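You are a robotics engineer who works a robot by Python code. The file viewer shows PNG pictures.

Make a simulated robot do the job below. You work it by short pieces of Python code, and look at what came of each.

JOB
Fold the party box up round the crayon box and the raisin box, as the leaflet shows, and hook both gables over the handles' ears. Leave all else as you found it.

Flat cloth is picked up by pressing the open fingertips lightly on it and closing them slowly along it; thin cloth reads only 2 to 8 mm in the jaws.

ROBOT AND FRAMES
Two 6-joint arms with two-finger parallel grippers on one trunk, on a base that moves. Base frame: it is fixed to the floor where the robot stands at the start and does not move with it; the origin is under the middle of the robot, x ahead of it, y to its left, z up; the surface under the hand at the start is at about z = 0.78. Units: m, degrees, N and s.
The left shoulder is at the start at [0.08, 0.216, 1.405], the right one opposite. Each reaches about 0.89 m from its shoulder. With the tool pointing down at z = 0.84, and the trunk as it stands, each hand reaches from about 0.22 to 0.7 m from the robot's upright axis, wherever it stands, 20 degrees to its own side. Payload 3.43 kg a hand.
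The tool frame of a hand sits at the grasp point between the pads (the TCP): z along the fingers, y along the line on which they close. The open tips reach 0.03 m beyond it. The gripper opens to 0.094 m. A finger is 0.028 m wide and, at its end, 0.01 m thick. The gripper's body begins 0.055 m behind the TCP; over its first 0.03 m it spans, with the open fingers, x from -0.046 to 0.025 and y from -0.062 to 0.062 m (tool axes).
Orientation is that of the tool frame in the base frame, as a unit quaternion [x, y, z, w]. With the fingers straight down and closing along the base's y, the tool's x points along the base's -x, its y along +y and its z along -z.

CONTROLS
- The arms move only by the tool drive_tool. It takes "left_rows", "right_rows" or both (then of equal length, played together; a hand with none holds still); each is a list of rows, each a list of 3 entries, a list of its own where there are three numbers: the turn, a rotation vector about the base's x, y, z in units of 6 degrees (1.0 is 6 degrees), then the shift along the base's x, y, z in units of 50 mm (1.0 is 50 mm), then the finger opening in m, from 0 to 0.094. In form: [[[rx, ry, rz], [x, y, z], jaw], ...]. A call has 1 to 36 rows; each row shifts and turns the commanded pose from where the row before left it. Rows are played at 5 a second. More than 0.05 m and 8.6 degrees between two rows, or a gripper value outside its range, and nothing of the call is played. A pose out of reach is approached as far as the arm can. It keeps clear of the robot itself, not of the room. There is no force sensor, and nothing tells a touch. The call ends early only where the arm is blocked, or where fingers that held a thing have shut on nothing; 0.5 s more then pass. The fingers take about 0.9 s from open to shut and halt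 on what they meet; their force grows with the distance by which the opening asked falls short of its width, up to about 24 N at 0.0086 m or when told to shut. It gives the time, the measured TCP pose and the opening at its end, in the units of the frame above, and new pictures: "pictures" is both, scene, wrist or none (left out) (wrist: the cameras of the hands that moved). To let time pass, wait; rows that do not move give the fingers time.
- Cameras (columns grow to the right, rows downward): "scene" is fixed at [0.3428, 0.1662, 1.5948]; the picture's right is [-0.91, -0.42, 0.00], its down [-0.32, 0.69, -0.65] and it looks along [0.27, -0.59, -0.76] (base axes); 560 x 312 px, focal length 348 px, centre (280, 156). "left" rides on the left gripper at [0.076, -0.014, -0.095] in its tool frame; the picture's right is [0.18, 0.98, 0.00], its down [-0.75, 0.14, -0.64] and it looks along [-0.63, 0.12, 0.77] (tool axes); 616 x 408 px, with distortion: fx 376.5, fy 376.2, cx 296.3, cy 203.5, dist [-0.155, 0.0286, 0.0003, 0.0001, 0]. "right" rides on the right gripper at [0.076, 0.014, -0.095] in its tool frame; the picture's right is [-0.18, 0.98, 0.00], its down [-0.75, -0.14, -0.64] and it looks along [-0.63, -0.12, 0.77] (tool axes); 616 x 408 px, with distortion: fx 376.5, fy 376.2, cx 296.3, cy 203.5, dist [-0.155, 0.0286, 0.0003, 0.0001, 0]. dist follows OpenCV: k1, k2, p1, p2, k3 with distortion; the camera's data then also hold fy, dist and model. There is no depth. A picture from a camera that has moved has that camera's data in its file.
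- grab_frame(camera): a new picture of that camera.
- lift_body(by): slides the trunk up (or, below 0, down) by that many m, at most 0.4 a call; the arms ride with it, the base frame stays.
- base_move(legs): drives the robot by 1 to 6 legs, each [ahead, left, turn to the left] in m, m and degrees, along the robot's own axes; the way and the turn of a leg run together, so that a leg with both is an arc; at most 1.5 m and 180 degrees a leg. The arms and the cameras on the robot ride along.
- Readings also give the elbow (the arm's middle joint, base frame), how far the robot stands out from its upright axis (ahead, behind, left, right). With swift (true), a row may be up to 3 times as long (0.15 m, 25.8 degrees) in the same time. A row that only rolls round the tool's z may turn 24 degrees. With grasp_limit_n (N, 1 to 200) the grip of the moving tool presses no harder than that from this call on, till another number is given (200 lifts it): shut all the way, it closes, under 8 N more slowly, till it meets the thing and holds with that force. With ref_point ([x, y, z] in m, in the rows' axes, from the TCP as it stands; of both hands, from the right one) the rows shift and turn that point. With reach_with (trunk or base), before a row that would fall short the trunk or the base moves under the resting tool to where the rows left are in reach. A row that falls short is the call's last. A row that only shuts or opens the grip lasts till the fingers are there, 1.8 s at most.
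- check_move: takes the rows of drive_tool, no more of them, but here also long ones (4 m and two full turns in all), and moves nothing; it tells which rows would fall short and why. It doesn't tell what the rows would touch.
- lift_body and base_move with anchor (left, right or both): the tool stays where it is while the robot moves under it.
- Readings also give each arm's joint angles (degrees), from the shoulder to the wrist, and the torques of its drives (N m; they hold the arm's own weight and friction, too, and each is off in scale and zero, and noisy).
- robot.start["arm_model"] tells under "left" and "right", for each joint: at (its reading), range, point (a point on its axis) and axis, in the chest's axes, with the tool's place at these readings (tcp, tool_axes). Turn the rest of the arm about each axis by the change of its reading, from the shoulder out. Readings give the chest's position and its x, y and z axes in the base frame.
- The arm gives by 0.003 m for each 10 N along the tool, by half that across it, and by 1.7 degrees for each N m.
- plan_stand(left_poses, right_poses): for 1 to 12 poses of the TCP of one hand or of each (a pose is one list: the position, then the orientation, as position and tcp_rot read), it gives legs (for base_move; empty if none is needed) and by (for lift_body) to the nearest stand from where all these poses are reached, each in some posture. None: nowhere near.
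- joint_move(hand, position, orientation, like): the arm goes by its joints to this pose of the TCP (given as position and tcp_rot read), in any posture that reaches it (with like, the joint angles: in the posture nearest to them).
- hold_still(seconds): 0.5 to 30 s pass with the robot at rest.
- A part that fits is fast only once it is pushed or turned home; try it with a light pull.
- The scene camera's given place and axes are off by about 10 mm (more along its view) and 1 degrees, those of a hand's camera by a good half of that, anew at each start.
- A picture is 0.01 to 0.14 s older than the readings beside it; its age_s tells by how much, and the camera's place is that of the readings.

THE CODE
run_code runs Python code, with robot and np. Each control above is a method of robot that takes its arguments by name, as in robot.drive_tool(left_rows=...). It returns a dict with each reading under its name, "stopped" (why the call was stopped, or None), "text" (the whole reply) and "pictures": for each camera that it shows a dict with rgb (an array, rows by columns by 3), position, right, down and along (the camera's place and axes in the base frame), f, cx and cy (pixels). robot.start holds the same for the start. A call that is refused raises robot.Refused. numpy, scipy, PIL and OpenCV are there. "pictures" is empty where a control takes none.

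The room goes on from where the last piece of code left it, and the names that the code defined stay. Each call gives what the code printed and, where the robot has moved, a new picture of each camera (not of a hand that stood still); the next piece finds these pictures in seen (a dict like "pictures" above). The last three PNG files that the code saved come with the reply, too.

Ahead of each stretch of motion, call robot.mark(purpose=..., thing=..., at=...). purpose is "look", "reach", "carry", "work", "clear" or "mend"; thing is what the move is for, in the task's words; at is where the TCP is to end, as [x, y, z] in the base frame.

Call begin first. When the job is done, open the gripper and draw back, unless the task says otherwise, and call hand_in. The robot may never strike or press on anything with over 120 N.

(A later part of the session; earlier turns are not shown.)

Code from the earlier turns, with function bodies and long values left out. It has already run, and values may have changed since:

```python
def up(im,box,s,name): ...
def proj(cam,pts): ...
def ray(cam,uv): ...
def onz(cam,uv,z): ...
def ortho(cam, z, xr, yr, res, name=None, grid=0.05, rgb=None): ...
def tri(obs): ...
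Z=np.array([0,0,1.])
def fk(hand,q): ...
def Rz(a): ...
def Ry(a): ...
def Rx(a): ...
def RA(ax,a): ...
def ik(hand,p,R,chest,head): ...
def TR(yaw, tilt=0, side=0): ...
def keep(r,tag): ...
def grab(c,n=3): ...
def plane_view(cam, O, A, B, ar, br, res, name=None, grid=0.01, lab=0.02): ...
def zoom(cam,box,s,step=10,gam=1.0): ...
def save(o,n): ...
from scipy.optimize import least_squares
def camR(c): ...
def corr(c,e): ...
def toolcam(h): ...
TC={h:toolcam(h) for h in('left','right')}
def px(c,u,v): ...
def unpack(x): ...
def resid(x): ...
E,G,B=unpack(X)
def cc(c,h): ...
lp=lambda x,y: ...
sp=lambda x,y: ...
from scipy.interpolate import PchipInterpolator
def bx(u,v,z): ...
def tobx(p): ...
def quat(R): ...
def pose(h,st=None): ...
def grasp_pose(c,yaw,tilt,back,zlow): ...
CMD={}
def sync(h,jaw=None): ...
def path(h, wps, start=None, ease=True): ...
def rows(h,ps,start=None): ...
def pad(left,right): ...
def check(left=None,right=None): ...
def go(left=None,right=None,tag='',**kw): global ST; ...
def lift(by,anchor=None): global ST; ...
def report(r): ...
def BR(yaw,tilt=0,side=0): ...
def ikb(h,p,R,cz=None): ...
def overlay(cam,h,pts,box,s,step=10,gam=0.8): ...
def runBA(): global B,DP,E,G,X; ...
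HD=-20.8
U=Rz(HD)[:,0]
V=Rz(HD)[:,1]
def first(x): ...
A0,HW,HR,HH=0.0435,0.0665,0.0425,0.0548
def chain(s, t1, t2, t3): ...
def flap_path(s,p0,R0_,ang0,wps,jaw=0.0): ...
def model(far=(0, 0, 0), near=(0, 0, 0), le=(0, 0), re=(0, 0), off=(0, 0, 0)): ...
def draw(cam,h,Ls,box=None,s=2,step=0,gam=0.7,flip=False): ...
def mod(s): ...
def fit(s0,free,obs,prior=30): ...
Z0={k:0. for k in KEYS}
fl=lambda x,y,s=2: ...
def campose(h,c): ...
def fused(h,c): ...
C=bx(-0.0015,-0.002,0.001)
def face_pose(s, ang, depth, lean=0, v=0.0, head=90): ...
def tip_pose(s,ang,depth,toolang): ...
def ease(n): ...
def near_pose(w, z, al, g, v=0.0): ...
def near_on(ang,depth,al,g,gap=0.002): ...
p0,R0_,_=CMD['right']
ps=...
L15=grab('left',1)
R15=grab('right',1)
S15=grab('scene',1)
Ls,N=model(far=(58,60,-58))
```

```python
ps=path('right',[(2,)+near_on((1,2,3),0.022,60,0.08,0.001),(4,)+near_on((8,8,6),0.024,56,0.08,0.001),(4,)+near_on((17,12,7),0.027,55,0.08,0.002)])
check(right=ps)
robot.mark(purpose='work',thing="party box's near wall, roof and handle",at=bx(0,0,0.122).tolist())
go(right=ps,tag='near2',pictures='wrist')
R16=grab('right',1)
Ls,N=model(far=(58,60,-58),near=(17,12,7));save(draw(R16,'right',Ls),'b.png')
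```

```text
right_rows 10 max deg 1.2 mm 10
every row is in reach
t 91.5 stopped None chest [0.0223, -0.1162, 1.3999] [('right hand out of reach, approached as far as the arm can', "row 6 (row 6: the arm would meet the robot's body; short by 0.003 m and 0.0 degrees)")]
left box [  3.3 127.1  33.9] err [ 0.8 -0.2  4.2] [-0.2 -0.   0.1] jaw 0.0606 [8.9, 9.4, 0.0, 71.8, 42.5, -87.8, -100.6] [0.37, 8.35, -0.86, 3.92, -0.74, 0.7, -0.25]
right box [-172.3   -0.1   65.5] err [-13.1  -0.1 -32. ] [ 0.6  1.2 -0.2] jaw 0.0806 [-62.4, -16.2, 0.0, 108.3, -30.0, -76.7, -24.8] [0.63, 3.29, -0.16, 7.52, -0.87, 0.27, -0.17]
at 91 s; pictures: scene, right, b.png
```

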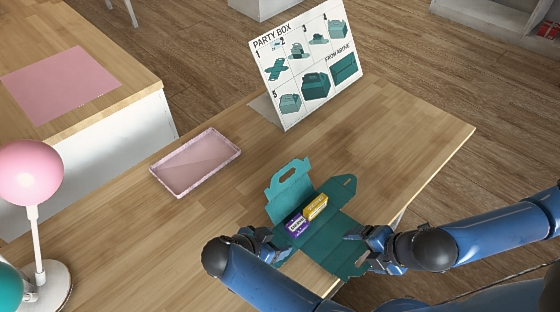

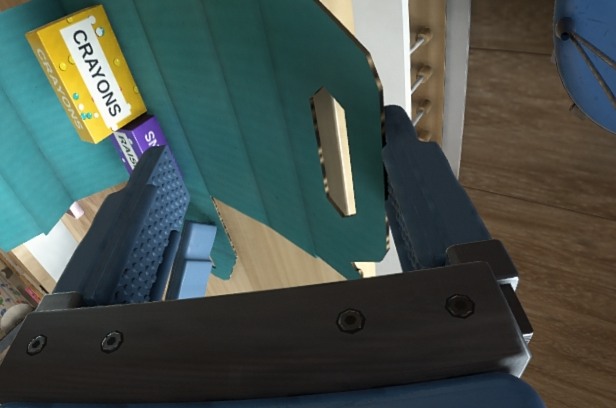

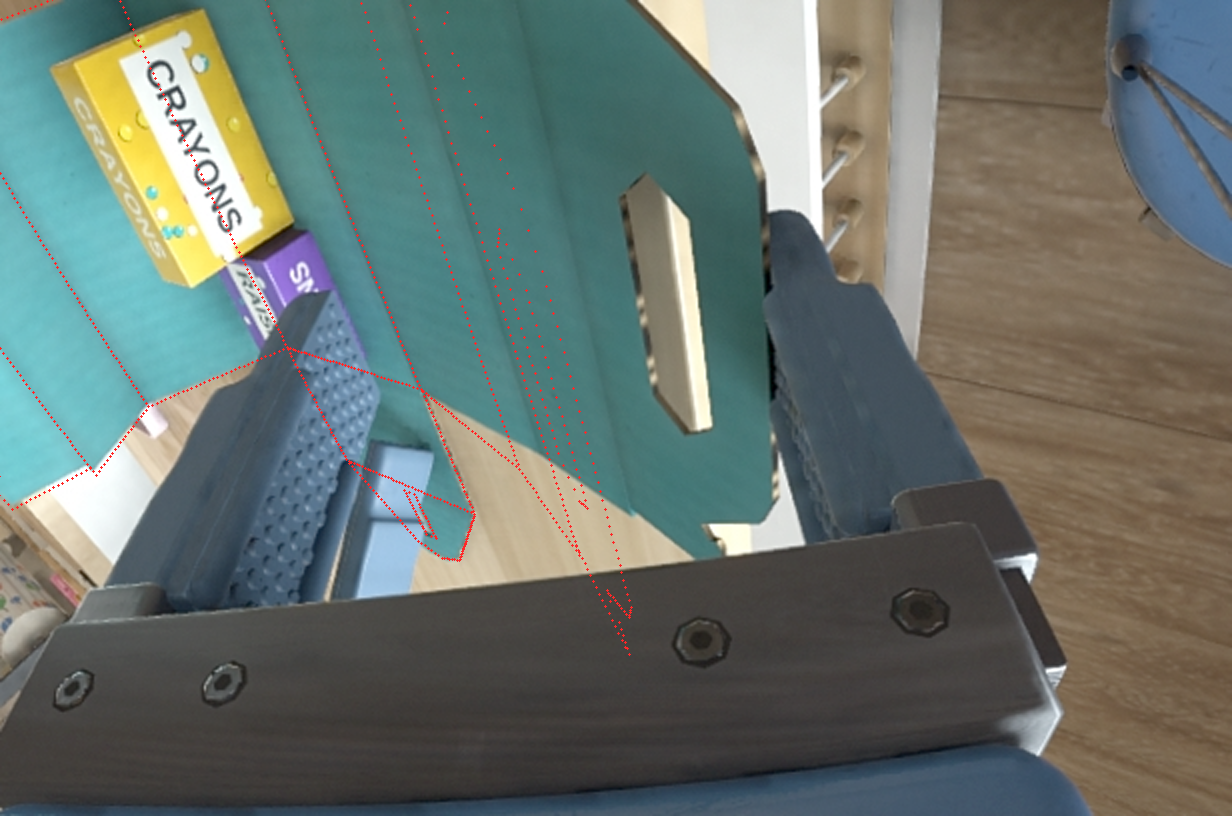

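```python
CMD['right']=fused('right',R16)+(0.08,)
ps=path('right',[(5,)+near_on((19,14,8),0.027,60,0.08,0.002)])
r=go(right=ps,tag='near3',pictures='wrist')
if not r['stopped'] and np.linalg.norm(pose('right')[0]-CMD['right'][0])<0.005:
    go(right=[CMD['right'][:2]+(0.0,)],tag='near4',pictures='wrist')
R17=grab('right',1);L17=grab('left',1);S17=grab('scene',1)
Ls,N=model(far=(58,60,-58),near=(31,20,9));save(draw(R17,'right',Ls),'b.png');save(draw(L17,'left',Ls,flip=True),'a.png');save(draw(S17,'scene',Ls,(230,140,400,290),7,10),'c.png')
```

```text
t 92.9 stopped None chest [0.0217, -0.1167, 1.3993] []
left box [  3.9 127.3  32.9] err [1.3 0.  3.2] [-0.2 -0.   0.1] jaw 0.0606 [9.0, 9.4, 0.0, 71.8, 42.5, -87.7, -100.5] [0.28, 8.35, -0.57, 4.07, -0.73, 0.49, -0.3]
right box [-151.3    0.3  104.5] err [0.7 0.3 1.2] [-0.2  0.2  0.2] jaw 0.0807 [-56.6, -13.4, 0.0, 114.1, -24.6, -83.7, -35.2] [0.32, 4.51, -0.07, 8.29, -0.85, 0.66, -0.22]
t 94.2 stopped None chest [0.0216, -0.1166, 1.3993] []
left box [  4.  127.3  32.9] err [1.4 0.1 3.2] [-0.3 -0.1  0.2] jaw 0.0605 [9.0, 9.4, 0.0, 71.8, 42.5, -87.7, -100.5] [0.3, 8.15, -0.95, 3.96, -0.74, 0.33, -0.34]
right box [-150.8    0.3  104.8] err [1.1 0.3 1.5] [-0.   0.4  0.1] jaw 0.0049 [-56.3, -13.2, 0.0, 114.2, -24.3, -83.9, -35.4] [0.13, 5.22, -0.01, 6.84, -0.8, 0.72, -0.2]
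at 94 s; pictures: scene, right, b.png, a.png, c.png
```

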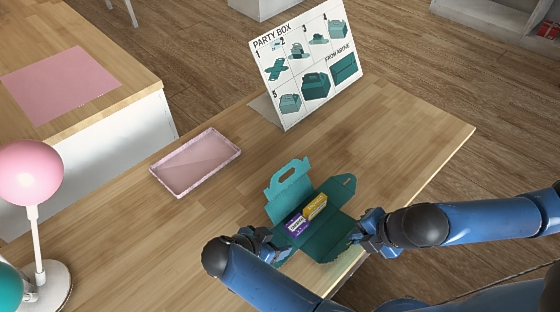

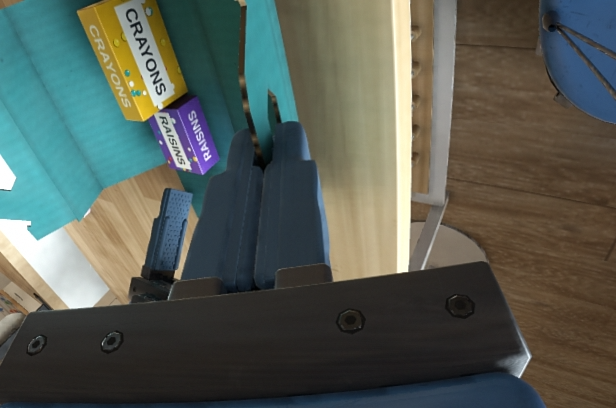

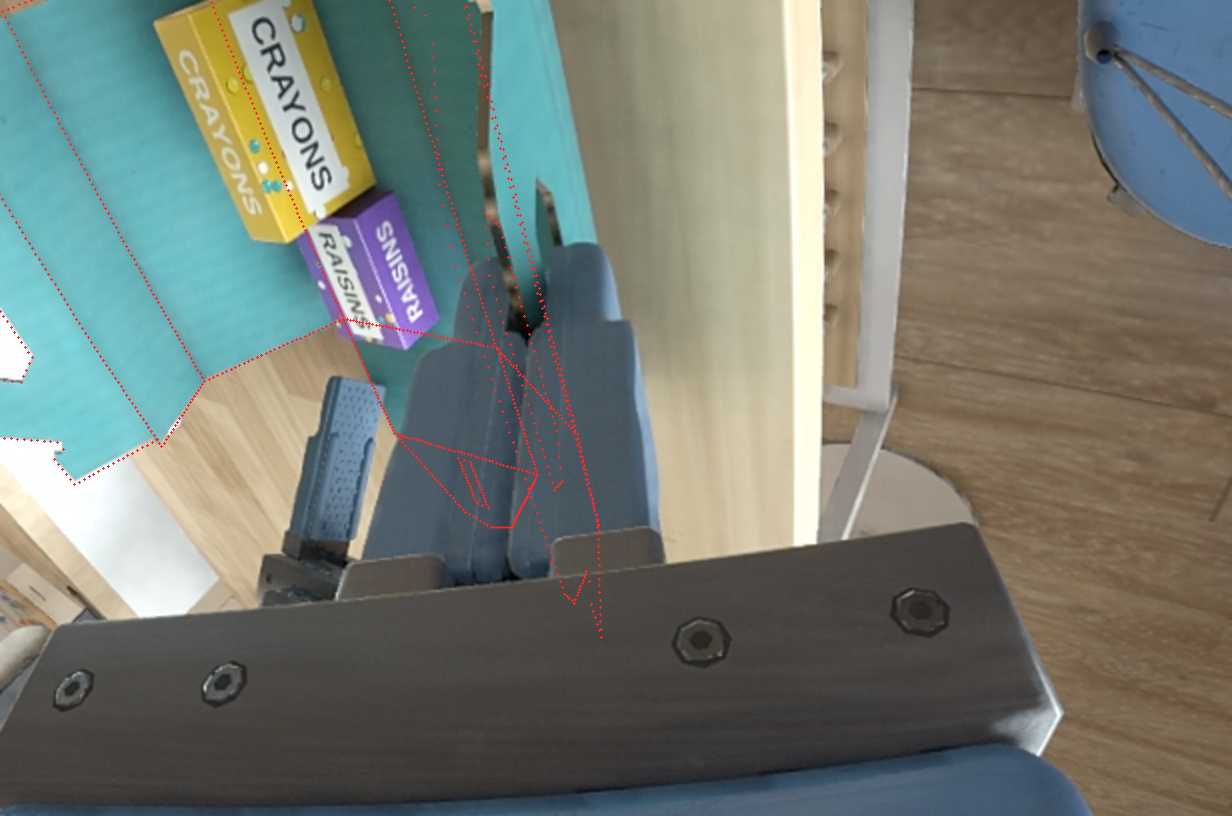

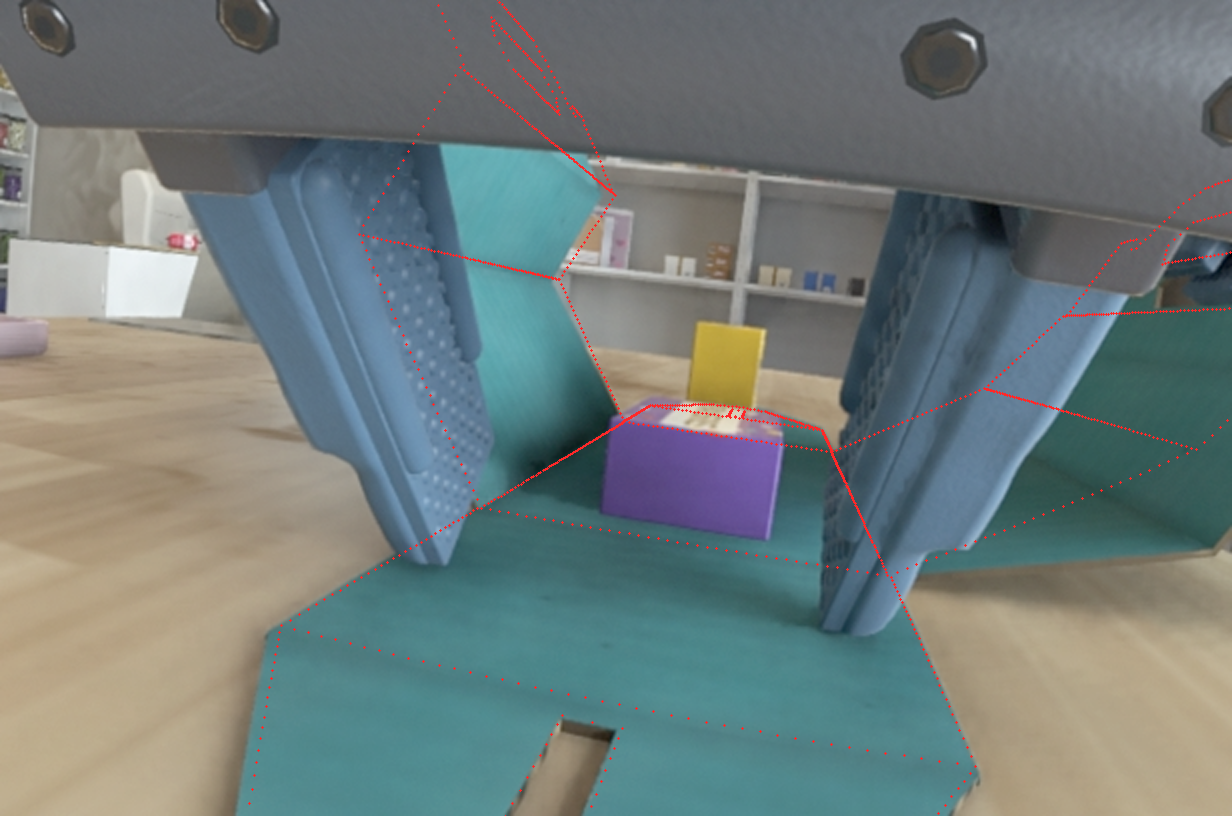

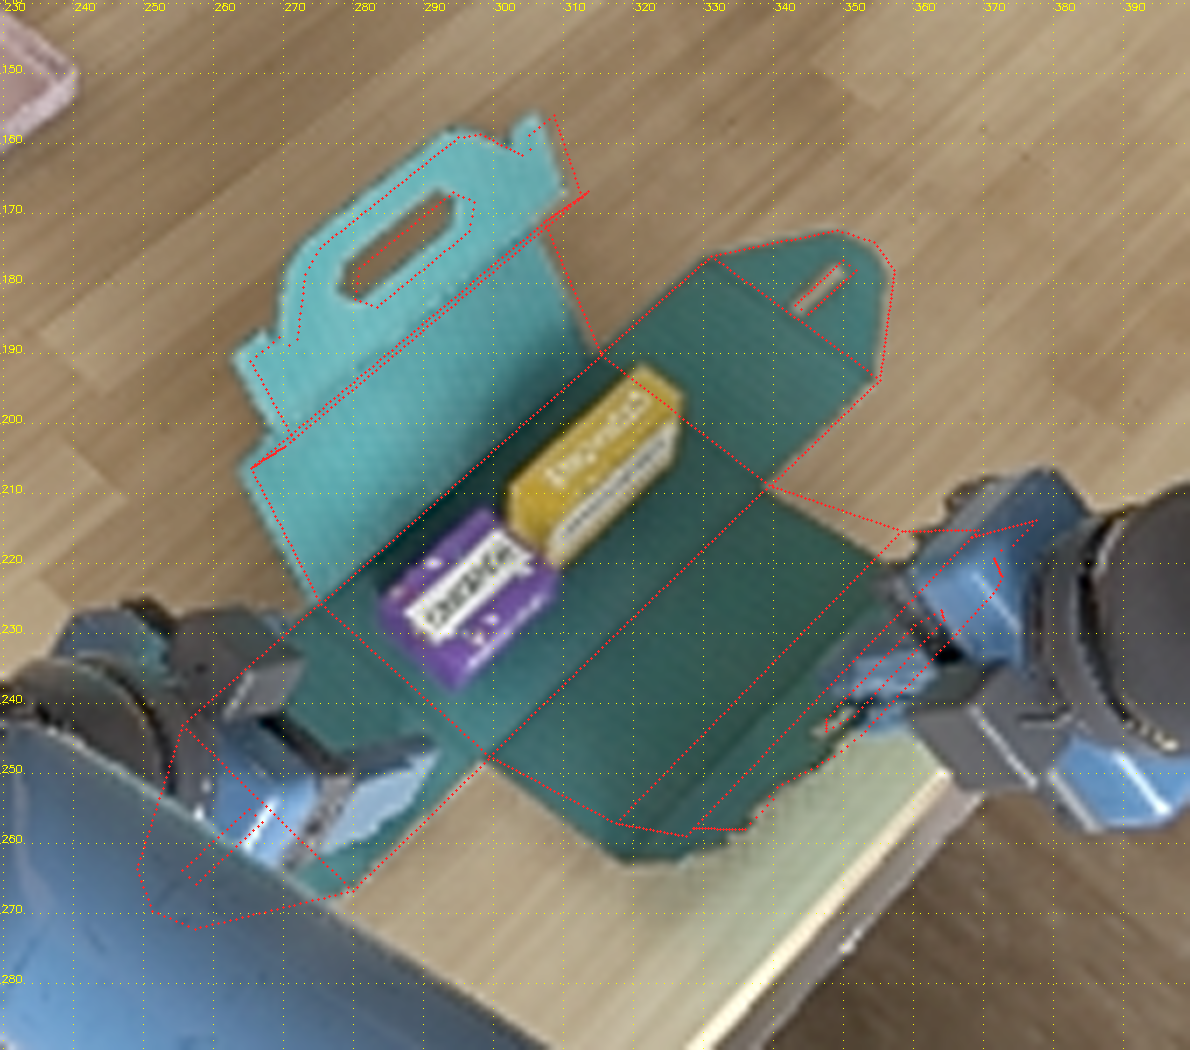

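```python
tc=corr(TC['right'],E['right'])
for zz in(0.0,0.003,0.006,0.009): print(zz,proj(tc,[0.035,0,zz]),proj(tc,[0.0307,0,zz+0.0258]))
s=fit(dict(Z0,f1=58,f2=59,f3=-58,n1=17,n2=40,n3=10),['n1','f1','f2','f3'],[(L17,'left','knl',fl(1218,550)),(R17,'right','kfl',(102,190)),(R17,'right','rfl',(81,223)),(R17,'right','efl',(37.5,241))],prior=300)
p,R=CMD['right'][:2]
for dep in(0.024,0.027):
    so=least_squares(lambda a:(face_pose(-1,(a[0],a[1],60-a[0]-a[1]),dep)[0]-p)*1000,[17,40]);print(dep,so.x)
```

```text
0.0 [[243.4084 109.4047]] [[254.6921  88.2689]]
0.003 [[244.5245 104.9102]] [[255.4085  84.9855]]
0.006 [[245.5938 100.6183]] [[256.0996  81.8256]]
0.009 [[246.619   96.5162]] [[256.7667  78.7826]]
{'f1': 58.5, 'f2': 60.6, 'f3': -61.4, 'n1': 12.8, 'n2': 40, 'n3': 10, 'l1': 0.0, 'l2': 0.0, 'r1': 0.0, 'r2': 0.0, 'du': 0.0, 'dv': 0.0, 'yaw': 0.0} [ 2.8  0.1 -0.4  0.1  0.1 -0.  -0.1 -0. ]
0.024 [ 7.7567 65.5922]
0.027 [10.6023 59.8718]
at 94 s; pictures: none, as the robot has not moved
```

```python
an=(13.5,54,-7.5)
pn,Rn=CMD['right'][:2];print((face_pose(-1,an,0.03)[0]-pn)*1000)
ps=flap_path(-1,pn,Rn,an,[(0,an),(7,(66,52,-37)),(7,(119,55,-84)),(1,(119,56,-85)),(5,(98,96,-108)),(5,(76,124,-126)),(1,(76,124,-126)),(6,(90,66,-77))])
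check(right=ps)
go(right=ps,tag='near5',pictures='wrist')
R18=grab('right',1);L18=grab('left',1);S18=grab('scene',1)
Ls,N=model(far=(58.5,60.6,-61.4),near=(90,66,-77));save(draw(R18,'right',Ls),'b.png');save(draw(L18,'left',Ls,flip=True),'a.png');save(draw(S18,'scene',Ls,(230,140,400,290),7,10),'c.png')
```

```text
[ 0.1336 -0.0508 -0.1004]
right_rows 32 max deg 4.0 mm 21
every row is in reach
t 101.1 stopped None chest [0.0221, -0.1162, 1.3993] []
left box [  4.1 127.3  32.9] err [1.6 0.  3.2] [-0.3 -0.1  0.2] jaw 0.0605 [8.9, 9.4, 0.0, 71.8, 42.6, -87.7, -100.6] [0.65, 8.27, -0.73, 3.66, -0.91, 0.41, -0.25]
right box [-13.8  -0.4 140.2] err [ 1.5 -0.4  1.5] [0.1 0.2 0.3] jaw 0.0009 [-32.9, 11.0, 0.0, 98.3, -5.7, -100.1, -59.3] [1.25, 10.98, -0.05, 6.46, -0.89, -0.16, -0.19]
at 101 s; pictures: scene, right, b.png, a.png, c.png
```

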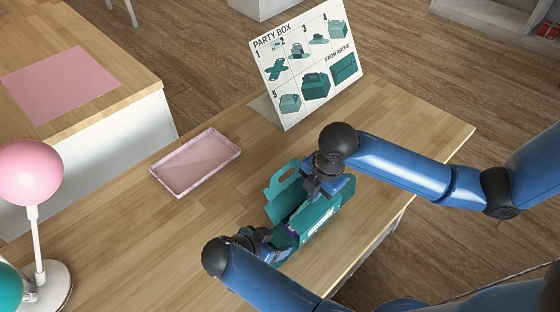

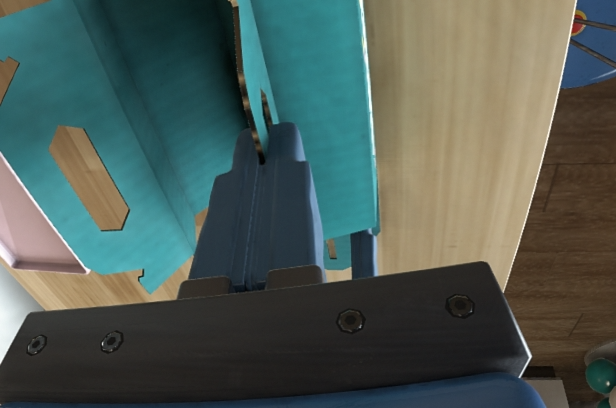

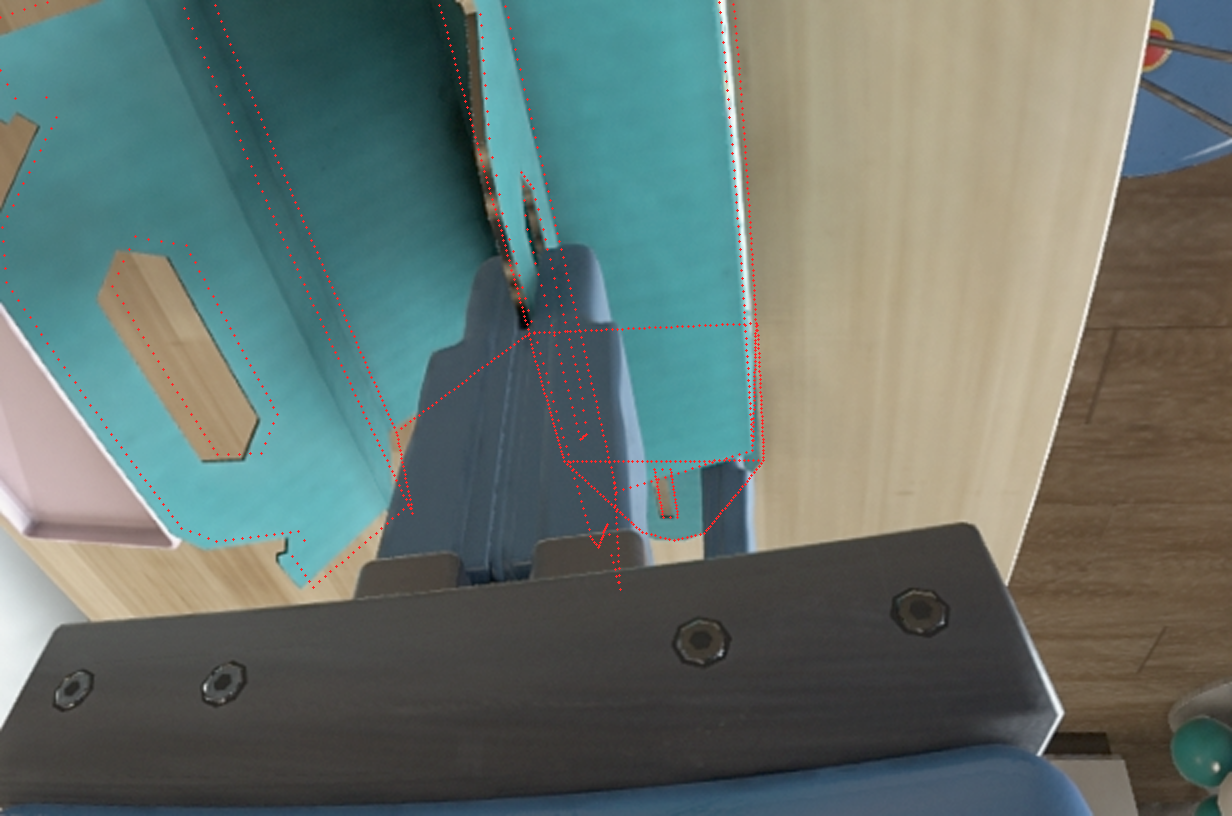

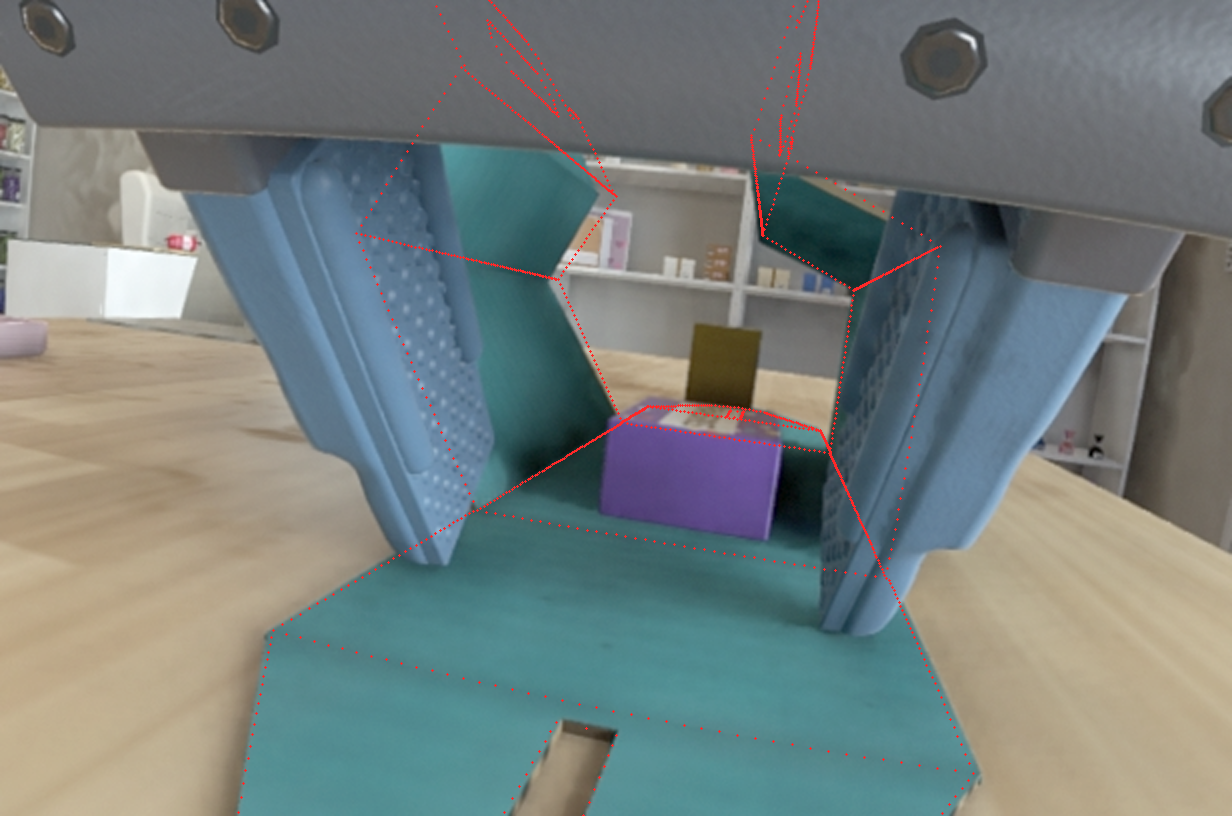

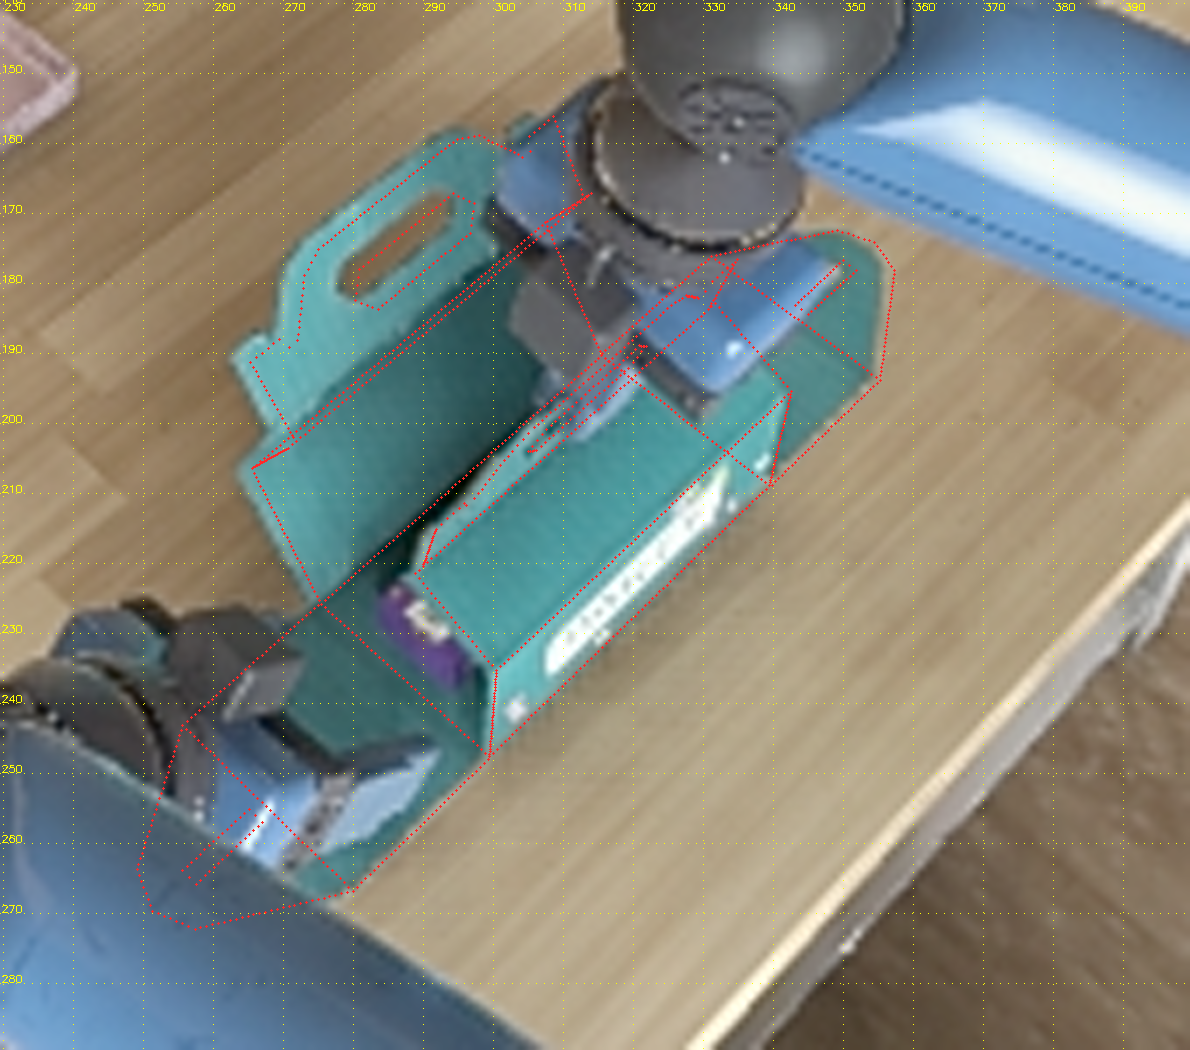

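```python
_model=model
def model(far=(0,0,0),near=(0,0,0),le=(0,0),re=(0,0),off=(0,0,0)):
    Ls,N=_model(far,near,le,re,off)
    for n,i in(('f',3),('n',7)):
        for k,p in enumerate(Ls[i]): N['o%s%d'%(n,k)]=p
        for k,p in enumerate(Ls[i+1]): N['h%s%d'%(n,k)]=p
    for m,i in(('l',11),('r',14)):
        for k,p in enumerate(Ls[i]): N['s%s%d'%(m,k)]=p
    return Ls,N
s=fit(dict(Z0,f1=58,f2=59,f3=-58,n1=90,n2=66,n3=-77),['f1','f2','f3','n1','n2','n3','du','dv','yaw'],[(L18,'left','kfr',fl(554,278)),(L18,'left','rfr',fl(599,193)),(L18,'left','rnr',fl(759,240)),(L18,'left','knr',fl(851,293)),(L18,'left','wfl',fl(267,636)),(L18,'left','wnl',fl(978,782)),(L18,'left','bfr',fl(616,414)),
 (R18,'right','efl',(151,294)),(R18,'right','hf4',(61.5,126)),(R18,'right','hf1',(122,230)),(R18,'right','hn4',(261.5,89)),(R18,'right','knl',(378,227))],prior=300)
Ls,N=mod(s);print({k:np.round(tobx(N[k])*1000,1) for k in('of6','of7','on6','on7','rfl','rfr','rnl','rnr')})
p,R=CMD['right'][:2];print(tobx(p+0.03*R[:,2]))
save(draw(R18,'right',Ls),'b.png')
```

```text
{'f1': 58.1, 'f2': 57.2, 'f3': -61.2, 'n1': 88.6, 'n2': 69.4, 'n3': -80.0, 'l1': 0.0, 'l2': 0.0, 'r1': 0.0, 'r2': 0.0, 'du': 1.5, 'dv': 1.9, 'yaw': 0.7} [ 1.7 -0.9 -2.1  0.5 -0.2  0.5 -0.8  1.3  1.4 -1.2 -0.8  0.6 -0.1 -4.7 -0.5  0.8 -1.9 -0.8  1.5 -0.2 -0.1 -0.6 -0.5 -1. ]
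{'of6': array([ 93.7,  38. , 140.3]), 'of7': array([ 94.5, -32. , 140.3]), 'on6': array([-16. ,  36.7, 137. ]), 'on7': array([-15.2, -33.3, 137. ]), 'rfl': array([61. , 82.4, 95.9]), 'rfr': array([ 62.9, -77.2,  95.9]), 'rnl': array([-5.2, 81.6, 83.4]), 'rnr': array([ -3.2, -78. ,  83.4])}
[-0.0095  0.      0.1093]
at 101 s; pictures: b.png
```

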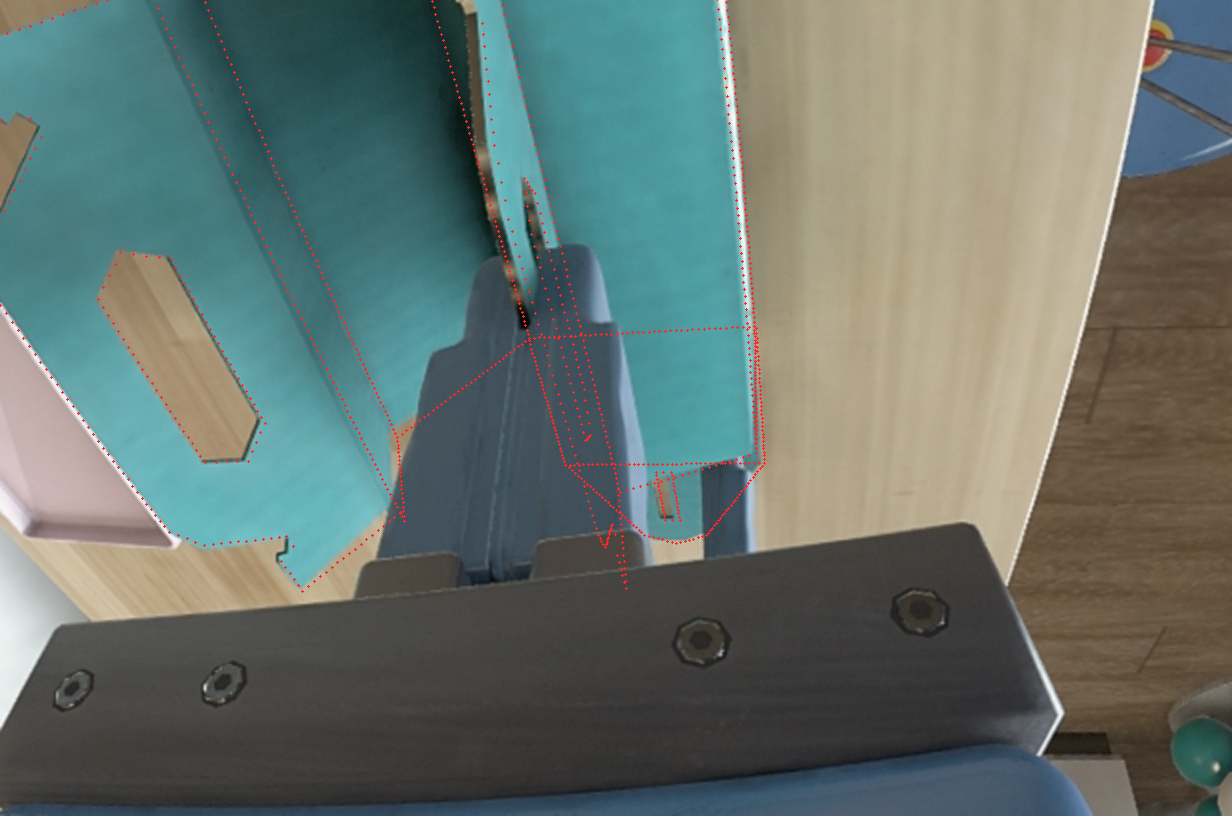

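```python
def rebase(du,dv,yaw):
    global C,HD,U,V
    C=bx(du/1000,dv/1000,0);HD+=yaw;U=Rz(HD)[:,0];V=Rz(HD)[:,1]
rebase(1.5,1.5,0.7)
T=[0,3,11,13,18];Y=np.array([[.011,.1093,79,0.0],[.002,.107,76,0.016],[-.006,.108,66,0.094],[-.013,.108,66,0.094],[-.005,.108,88,0.094]])
Yi=PchipInterpolator(T,Y)(np.arange(0,20).clip(0,18))
ps=[]
for k in range(1,19):
    p,R,g=near_pose(*Yi[k]);ps.append((p,R,max(Yi[k+1,3],0.014)))
check(right=ps)
robot.mark(purpose='work',thing="party box's two handles (bring together)",at=bx(0,0,0.11).tolist())
go(right=ps,tag='gath1',pictures='wrist')
R19=grab('right',1);L19=grab('left',1);S19=grab('scene',1)
Ls,N=model(far=(58,57,-61),near=(87,69,-48));save(draw(R19,'right',Ls),'b.png');save(draw(L19,'left',Ls,flip=True),'a.png');save(zoom(S19,(230,140,400,290),7,0),'c.png')
```

```text
right_rows 18 max deg 7.1 mm 6
every row is in reach
t 105.1 stopped None chest [0.0236, -0.1157, 1.3994] []
left box [  4.1 125.7  32.8] err [ 1.6 -0.   3.1] [-0.3  0.1  0.1] jaw 0.0605 [9.0, 9.4, 0.0, 71.9, 42.5, -87.8, -100.5] [0.5, 8.57, -0.62, 3.65, -0.94, 0.63, -0.31]
right box [ 53.7  -0.2 141.2] err [ 2.8 -0.2  1.6] [0.3 0.2 0.2] jaw 0.0941 [-27.0, 25.3, 0.0, 78.1, -0.6, -101.8, -64.5] [0.05, 15.49, -0.05, 7.59, -0.09, -0.08, -0.15]
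at 105 s; pictures: scene, right, b.png, a.png, c.png
```

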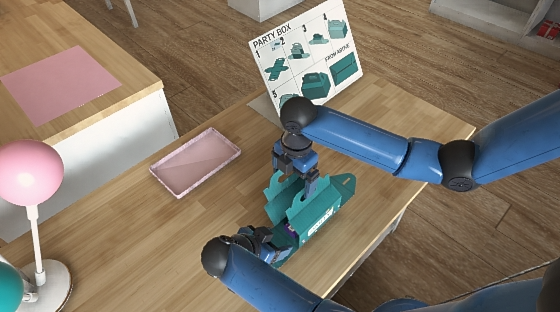

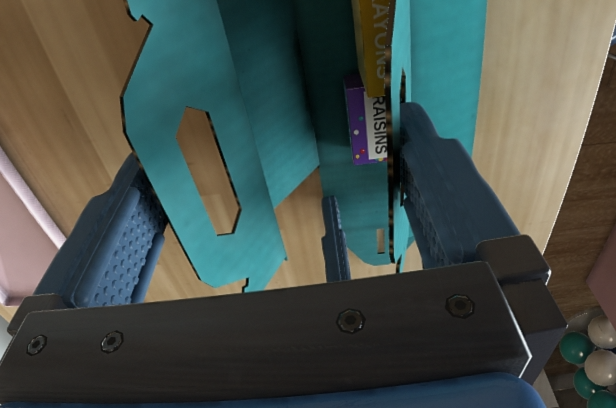

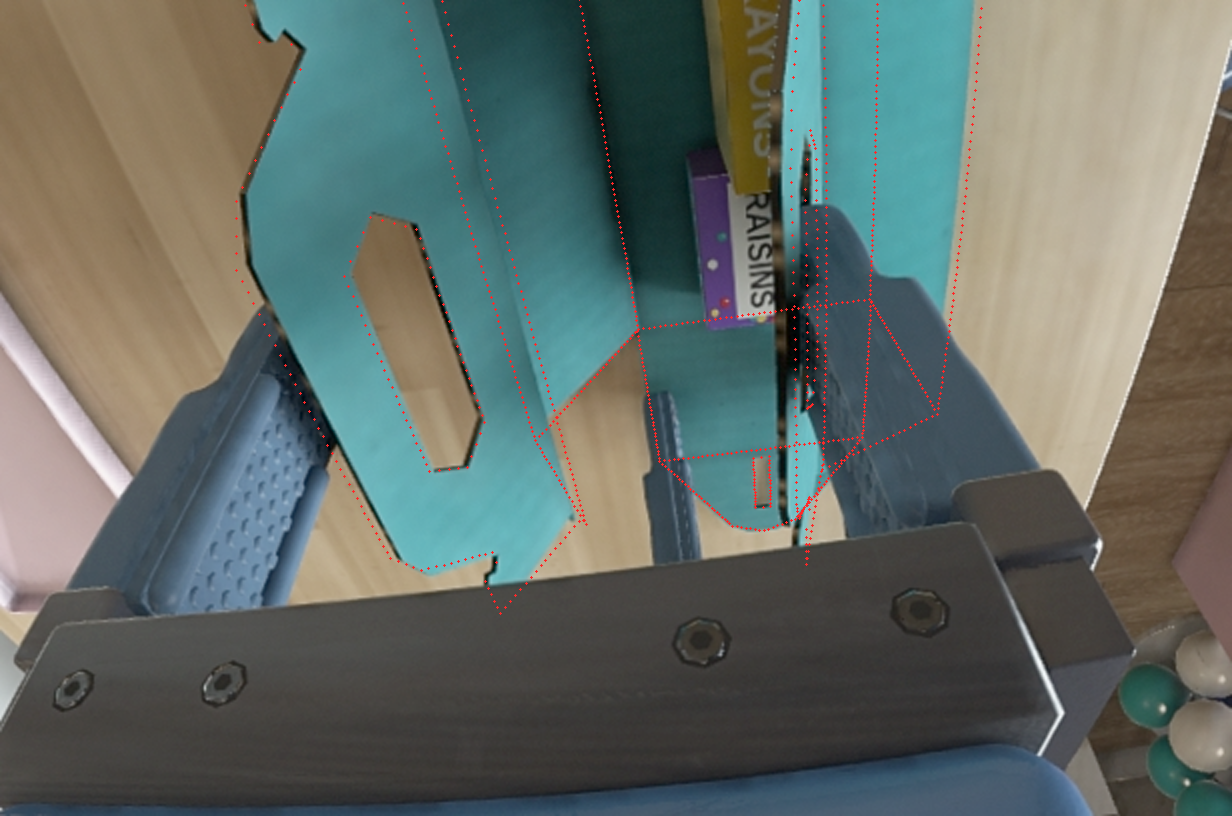

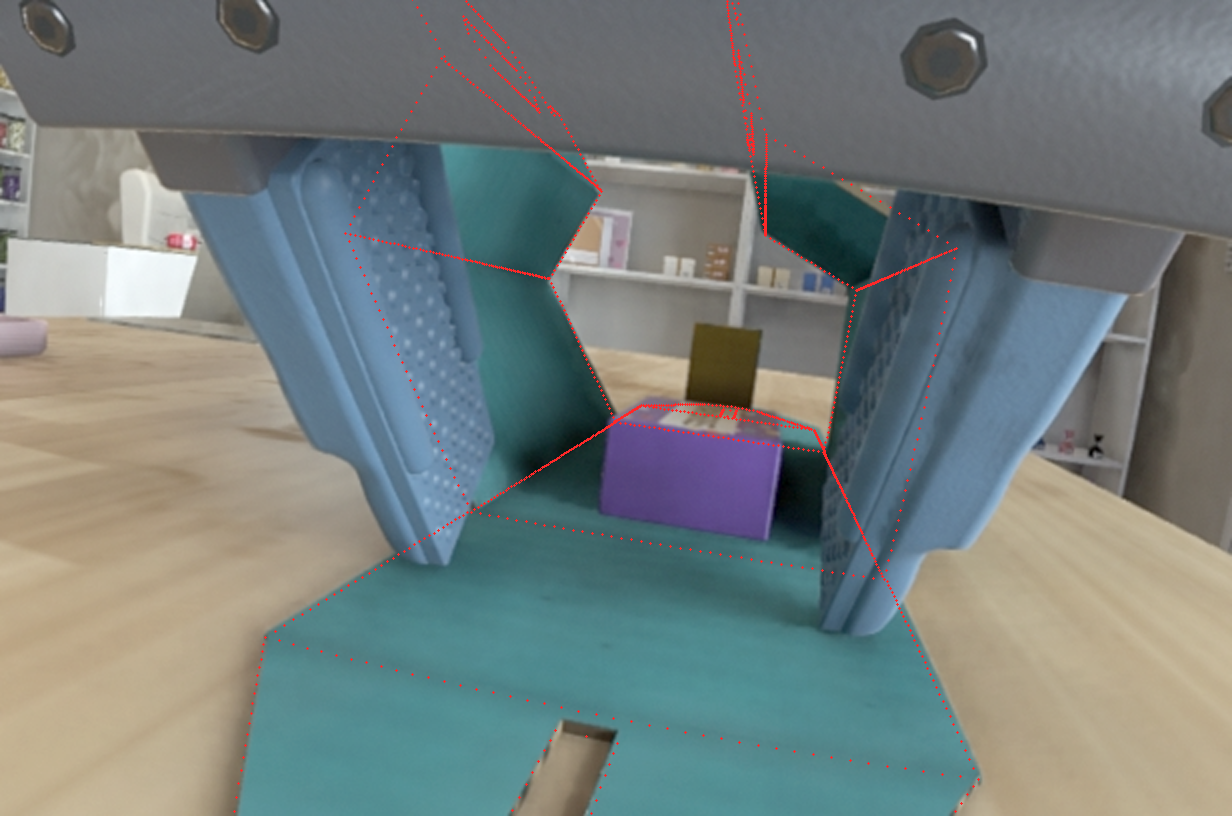

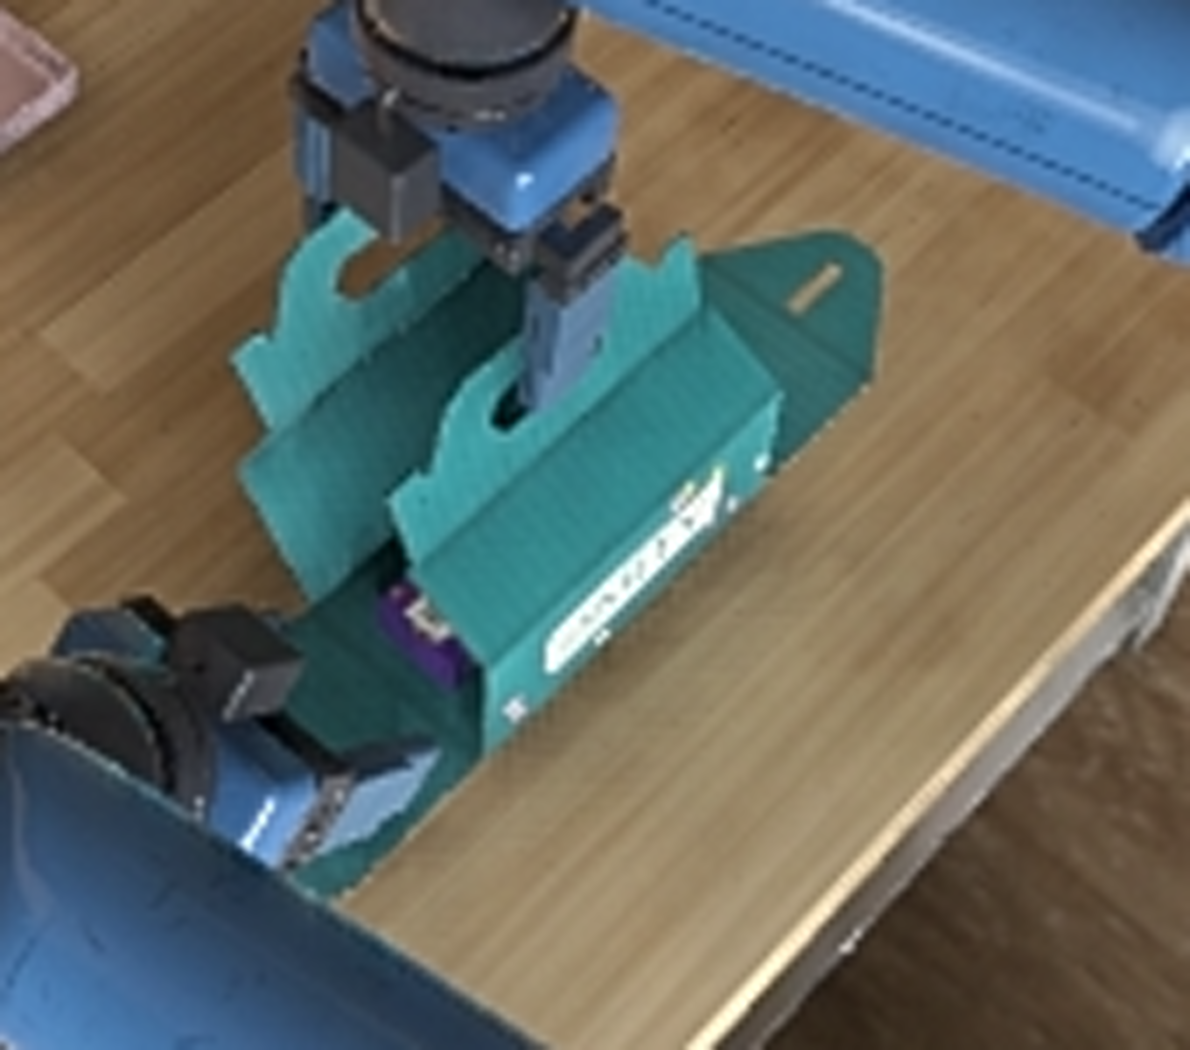

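```python
RB=BR(90,0)
ps=path('right',[(4,bx(0.022,0,0.145),RB,0.094),(3,bx(0.0,0,0.143),RB,0.094),(3,bx(-0.002,0,0.130),RB,0.094)])
go(right=ps,tag='gath2',pictures='wrist')
R20=grab('right',1);L20=grab('left',1);S20=grab('scene',1)
Ls,N=model(far=(72,63,-54),near=(72,63,-54));save(draw(R20,'right',Ls),'b.png');save(draw(L20,'left',Ls,flip=True),'a.png');save(zoom(S20,(230,140,400,290),7,0),'c.png')
```

```text
t 107.4 stopped None chest [0.0232, -0.1156, 1.3993] []
left box [  4.1 125.7  32.9] err [ 1.6 -0.   3.2] [-0.3  0.1  0.1] jaw 0.0605 [8.9, 9.4, 0.0, 71.8, 42.5, -87.7, -100.6] [0.58, 8.28, -0.7, 3.53, -0.83, 0.46, -0.28]
right box [ -1.3   1.  130.3] err [0.7 1.  0.3] [0.3 0.  0.1] jaw 0.0941 [-29.5, 18.2, 0.0, 87.2, 0.3, -105.4, -61.8] [-0.08, 13.31, -0.19, 6.78, -0.1, -0.01, -0.15]
at 107 s; pictures: scene, right, b.png, a.png, c.png
```

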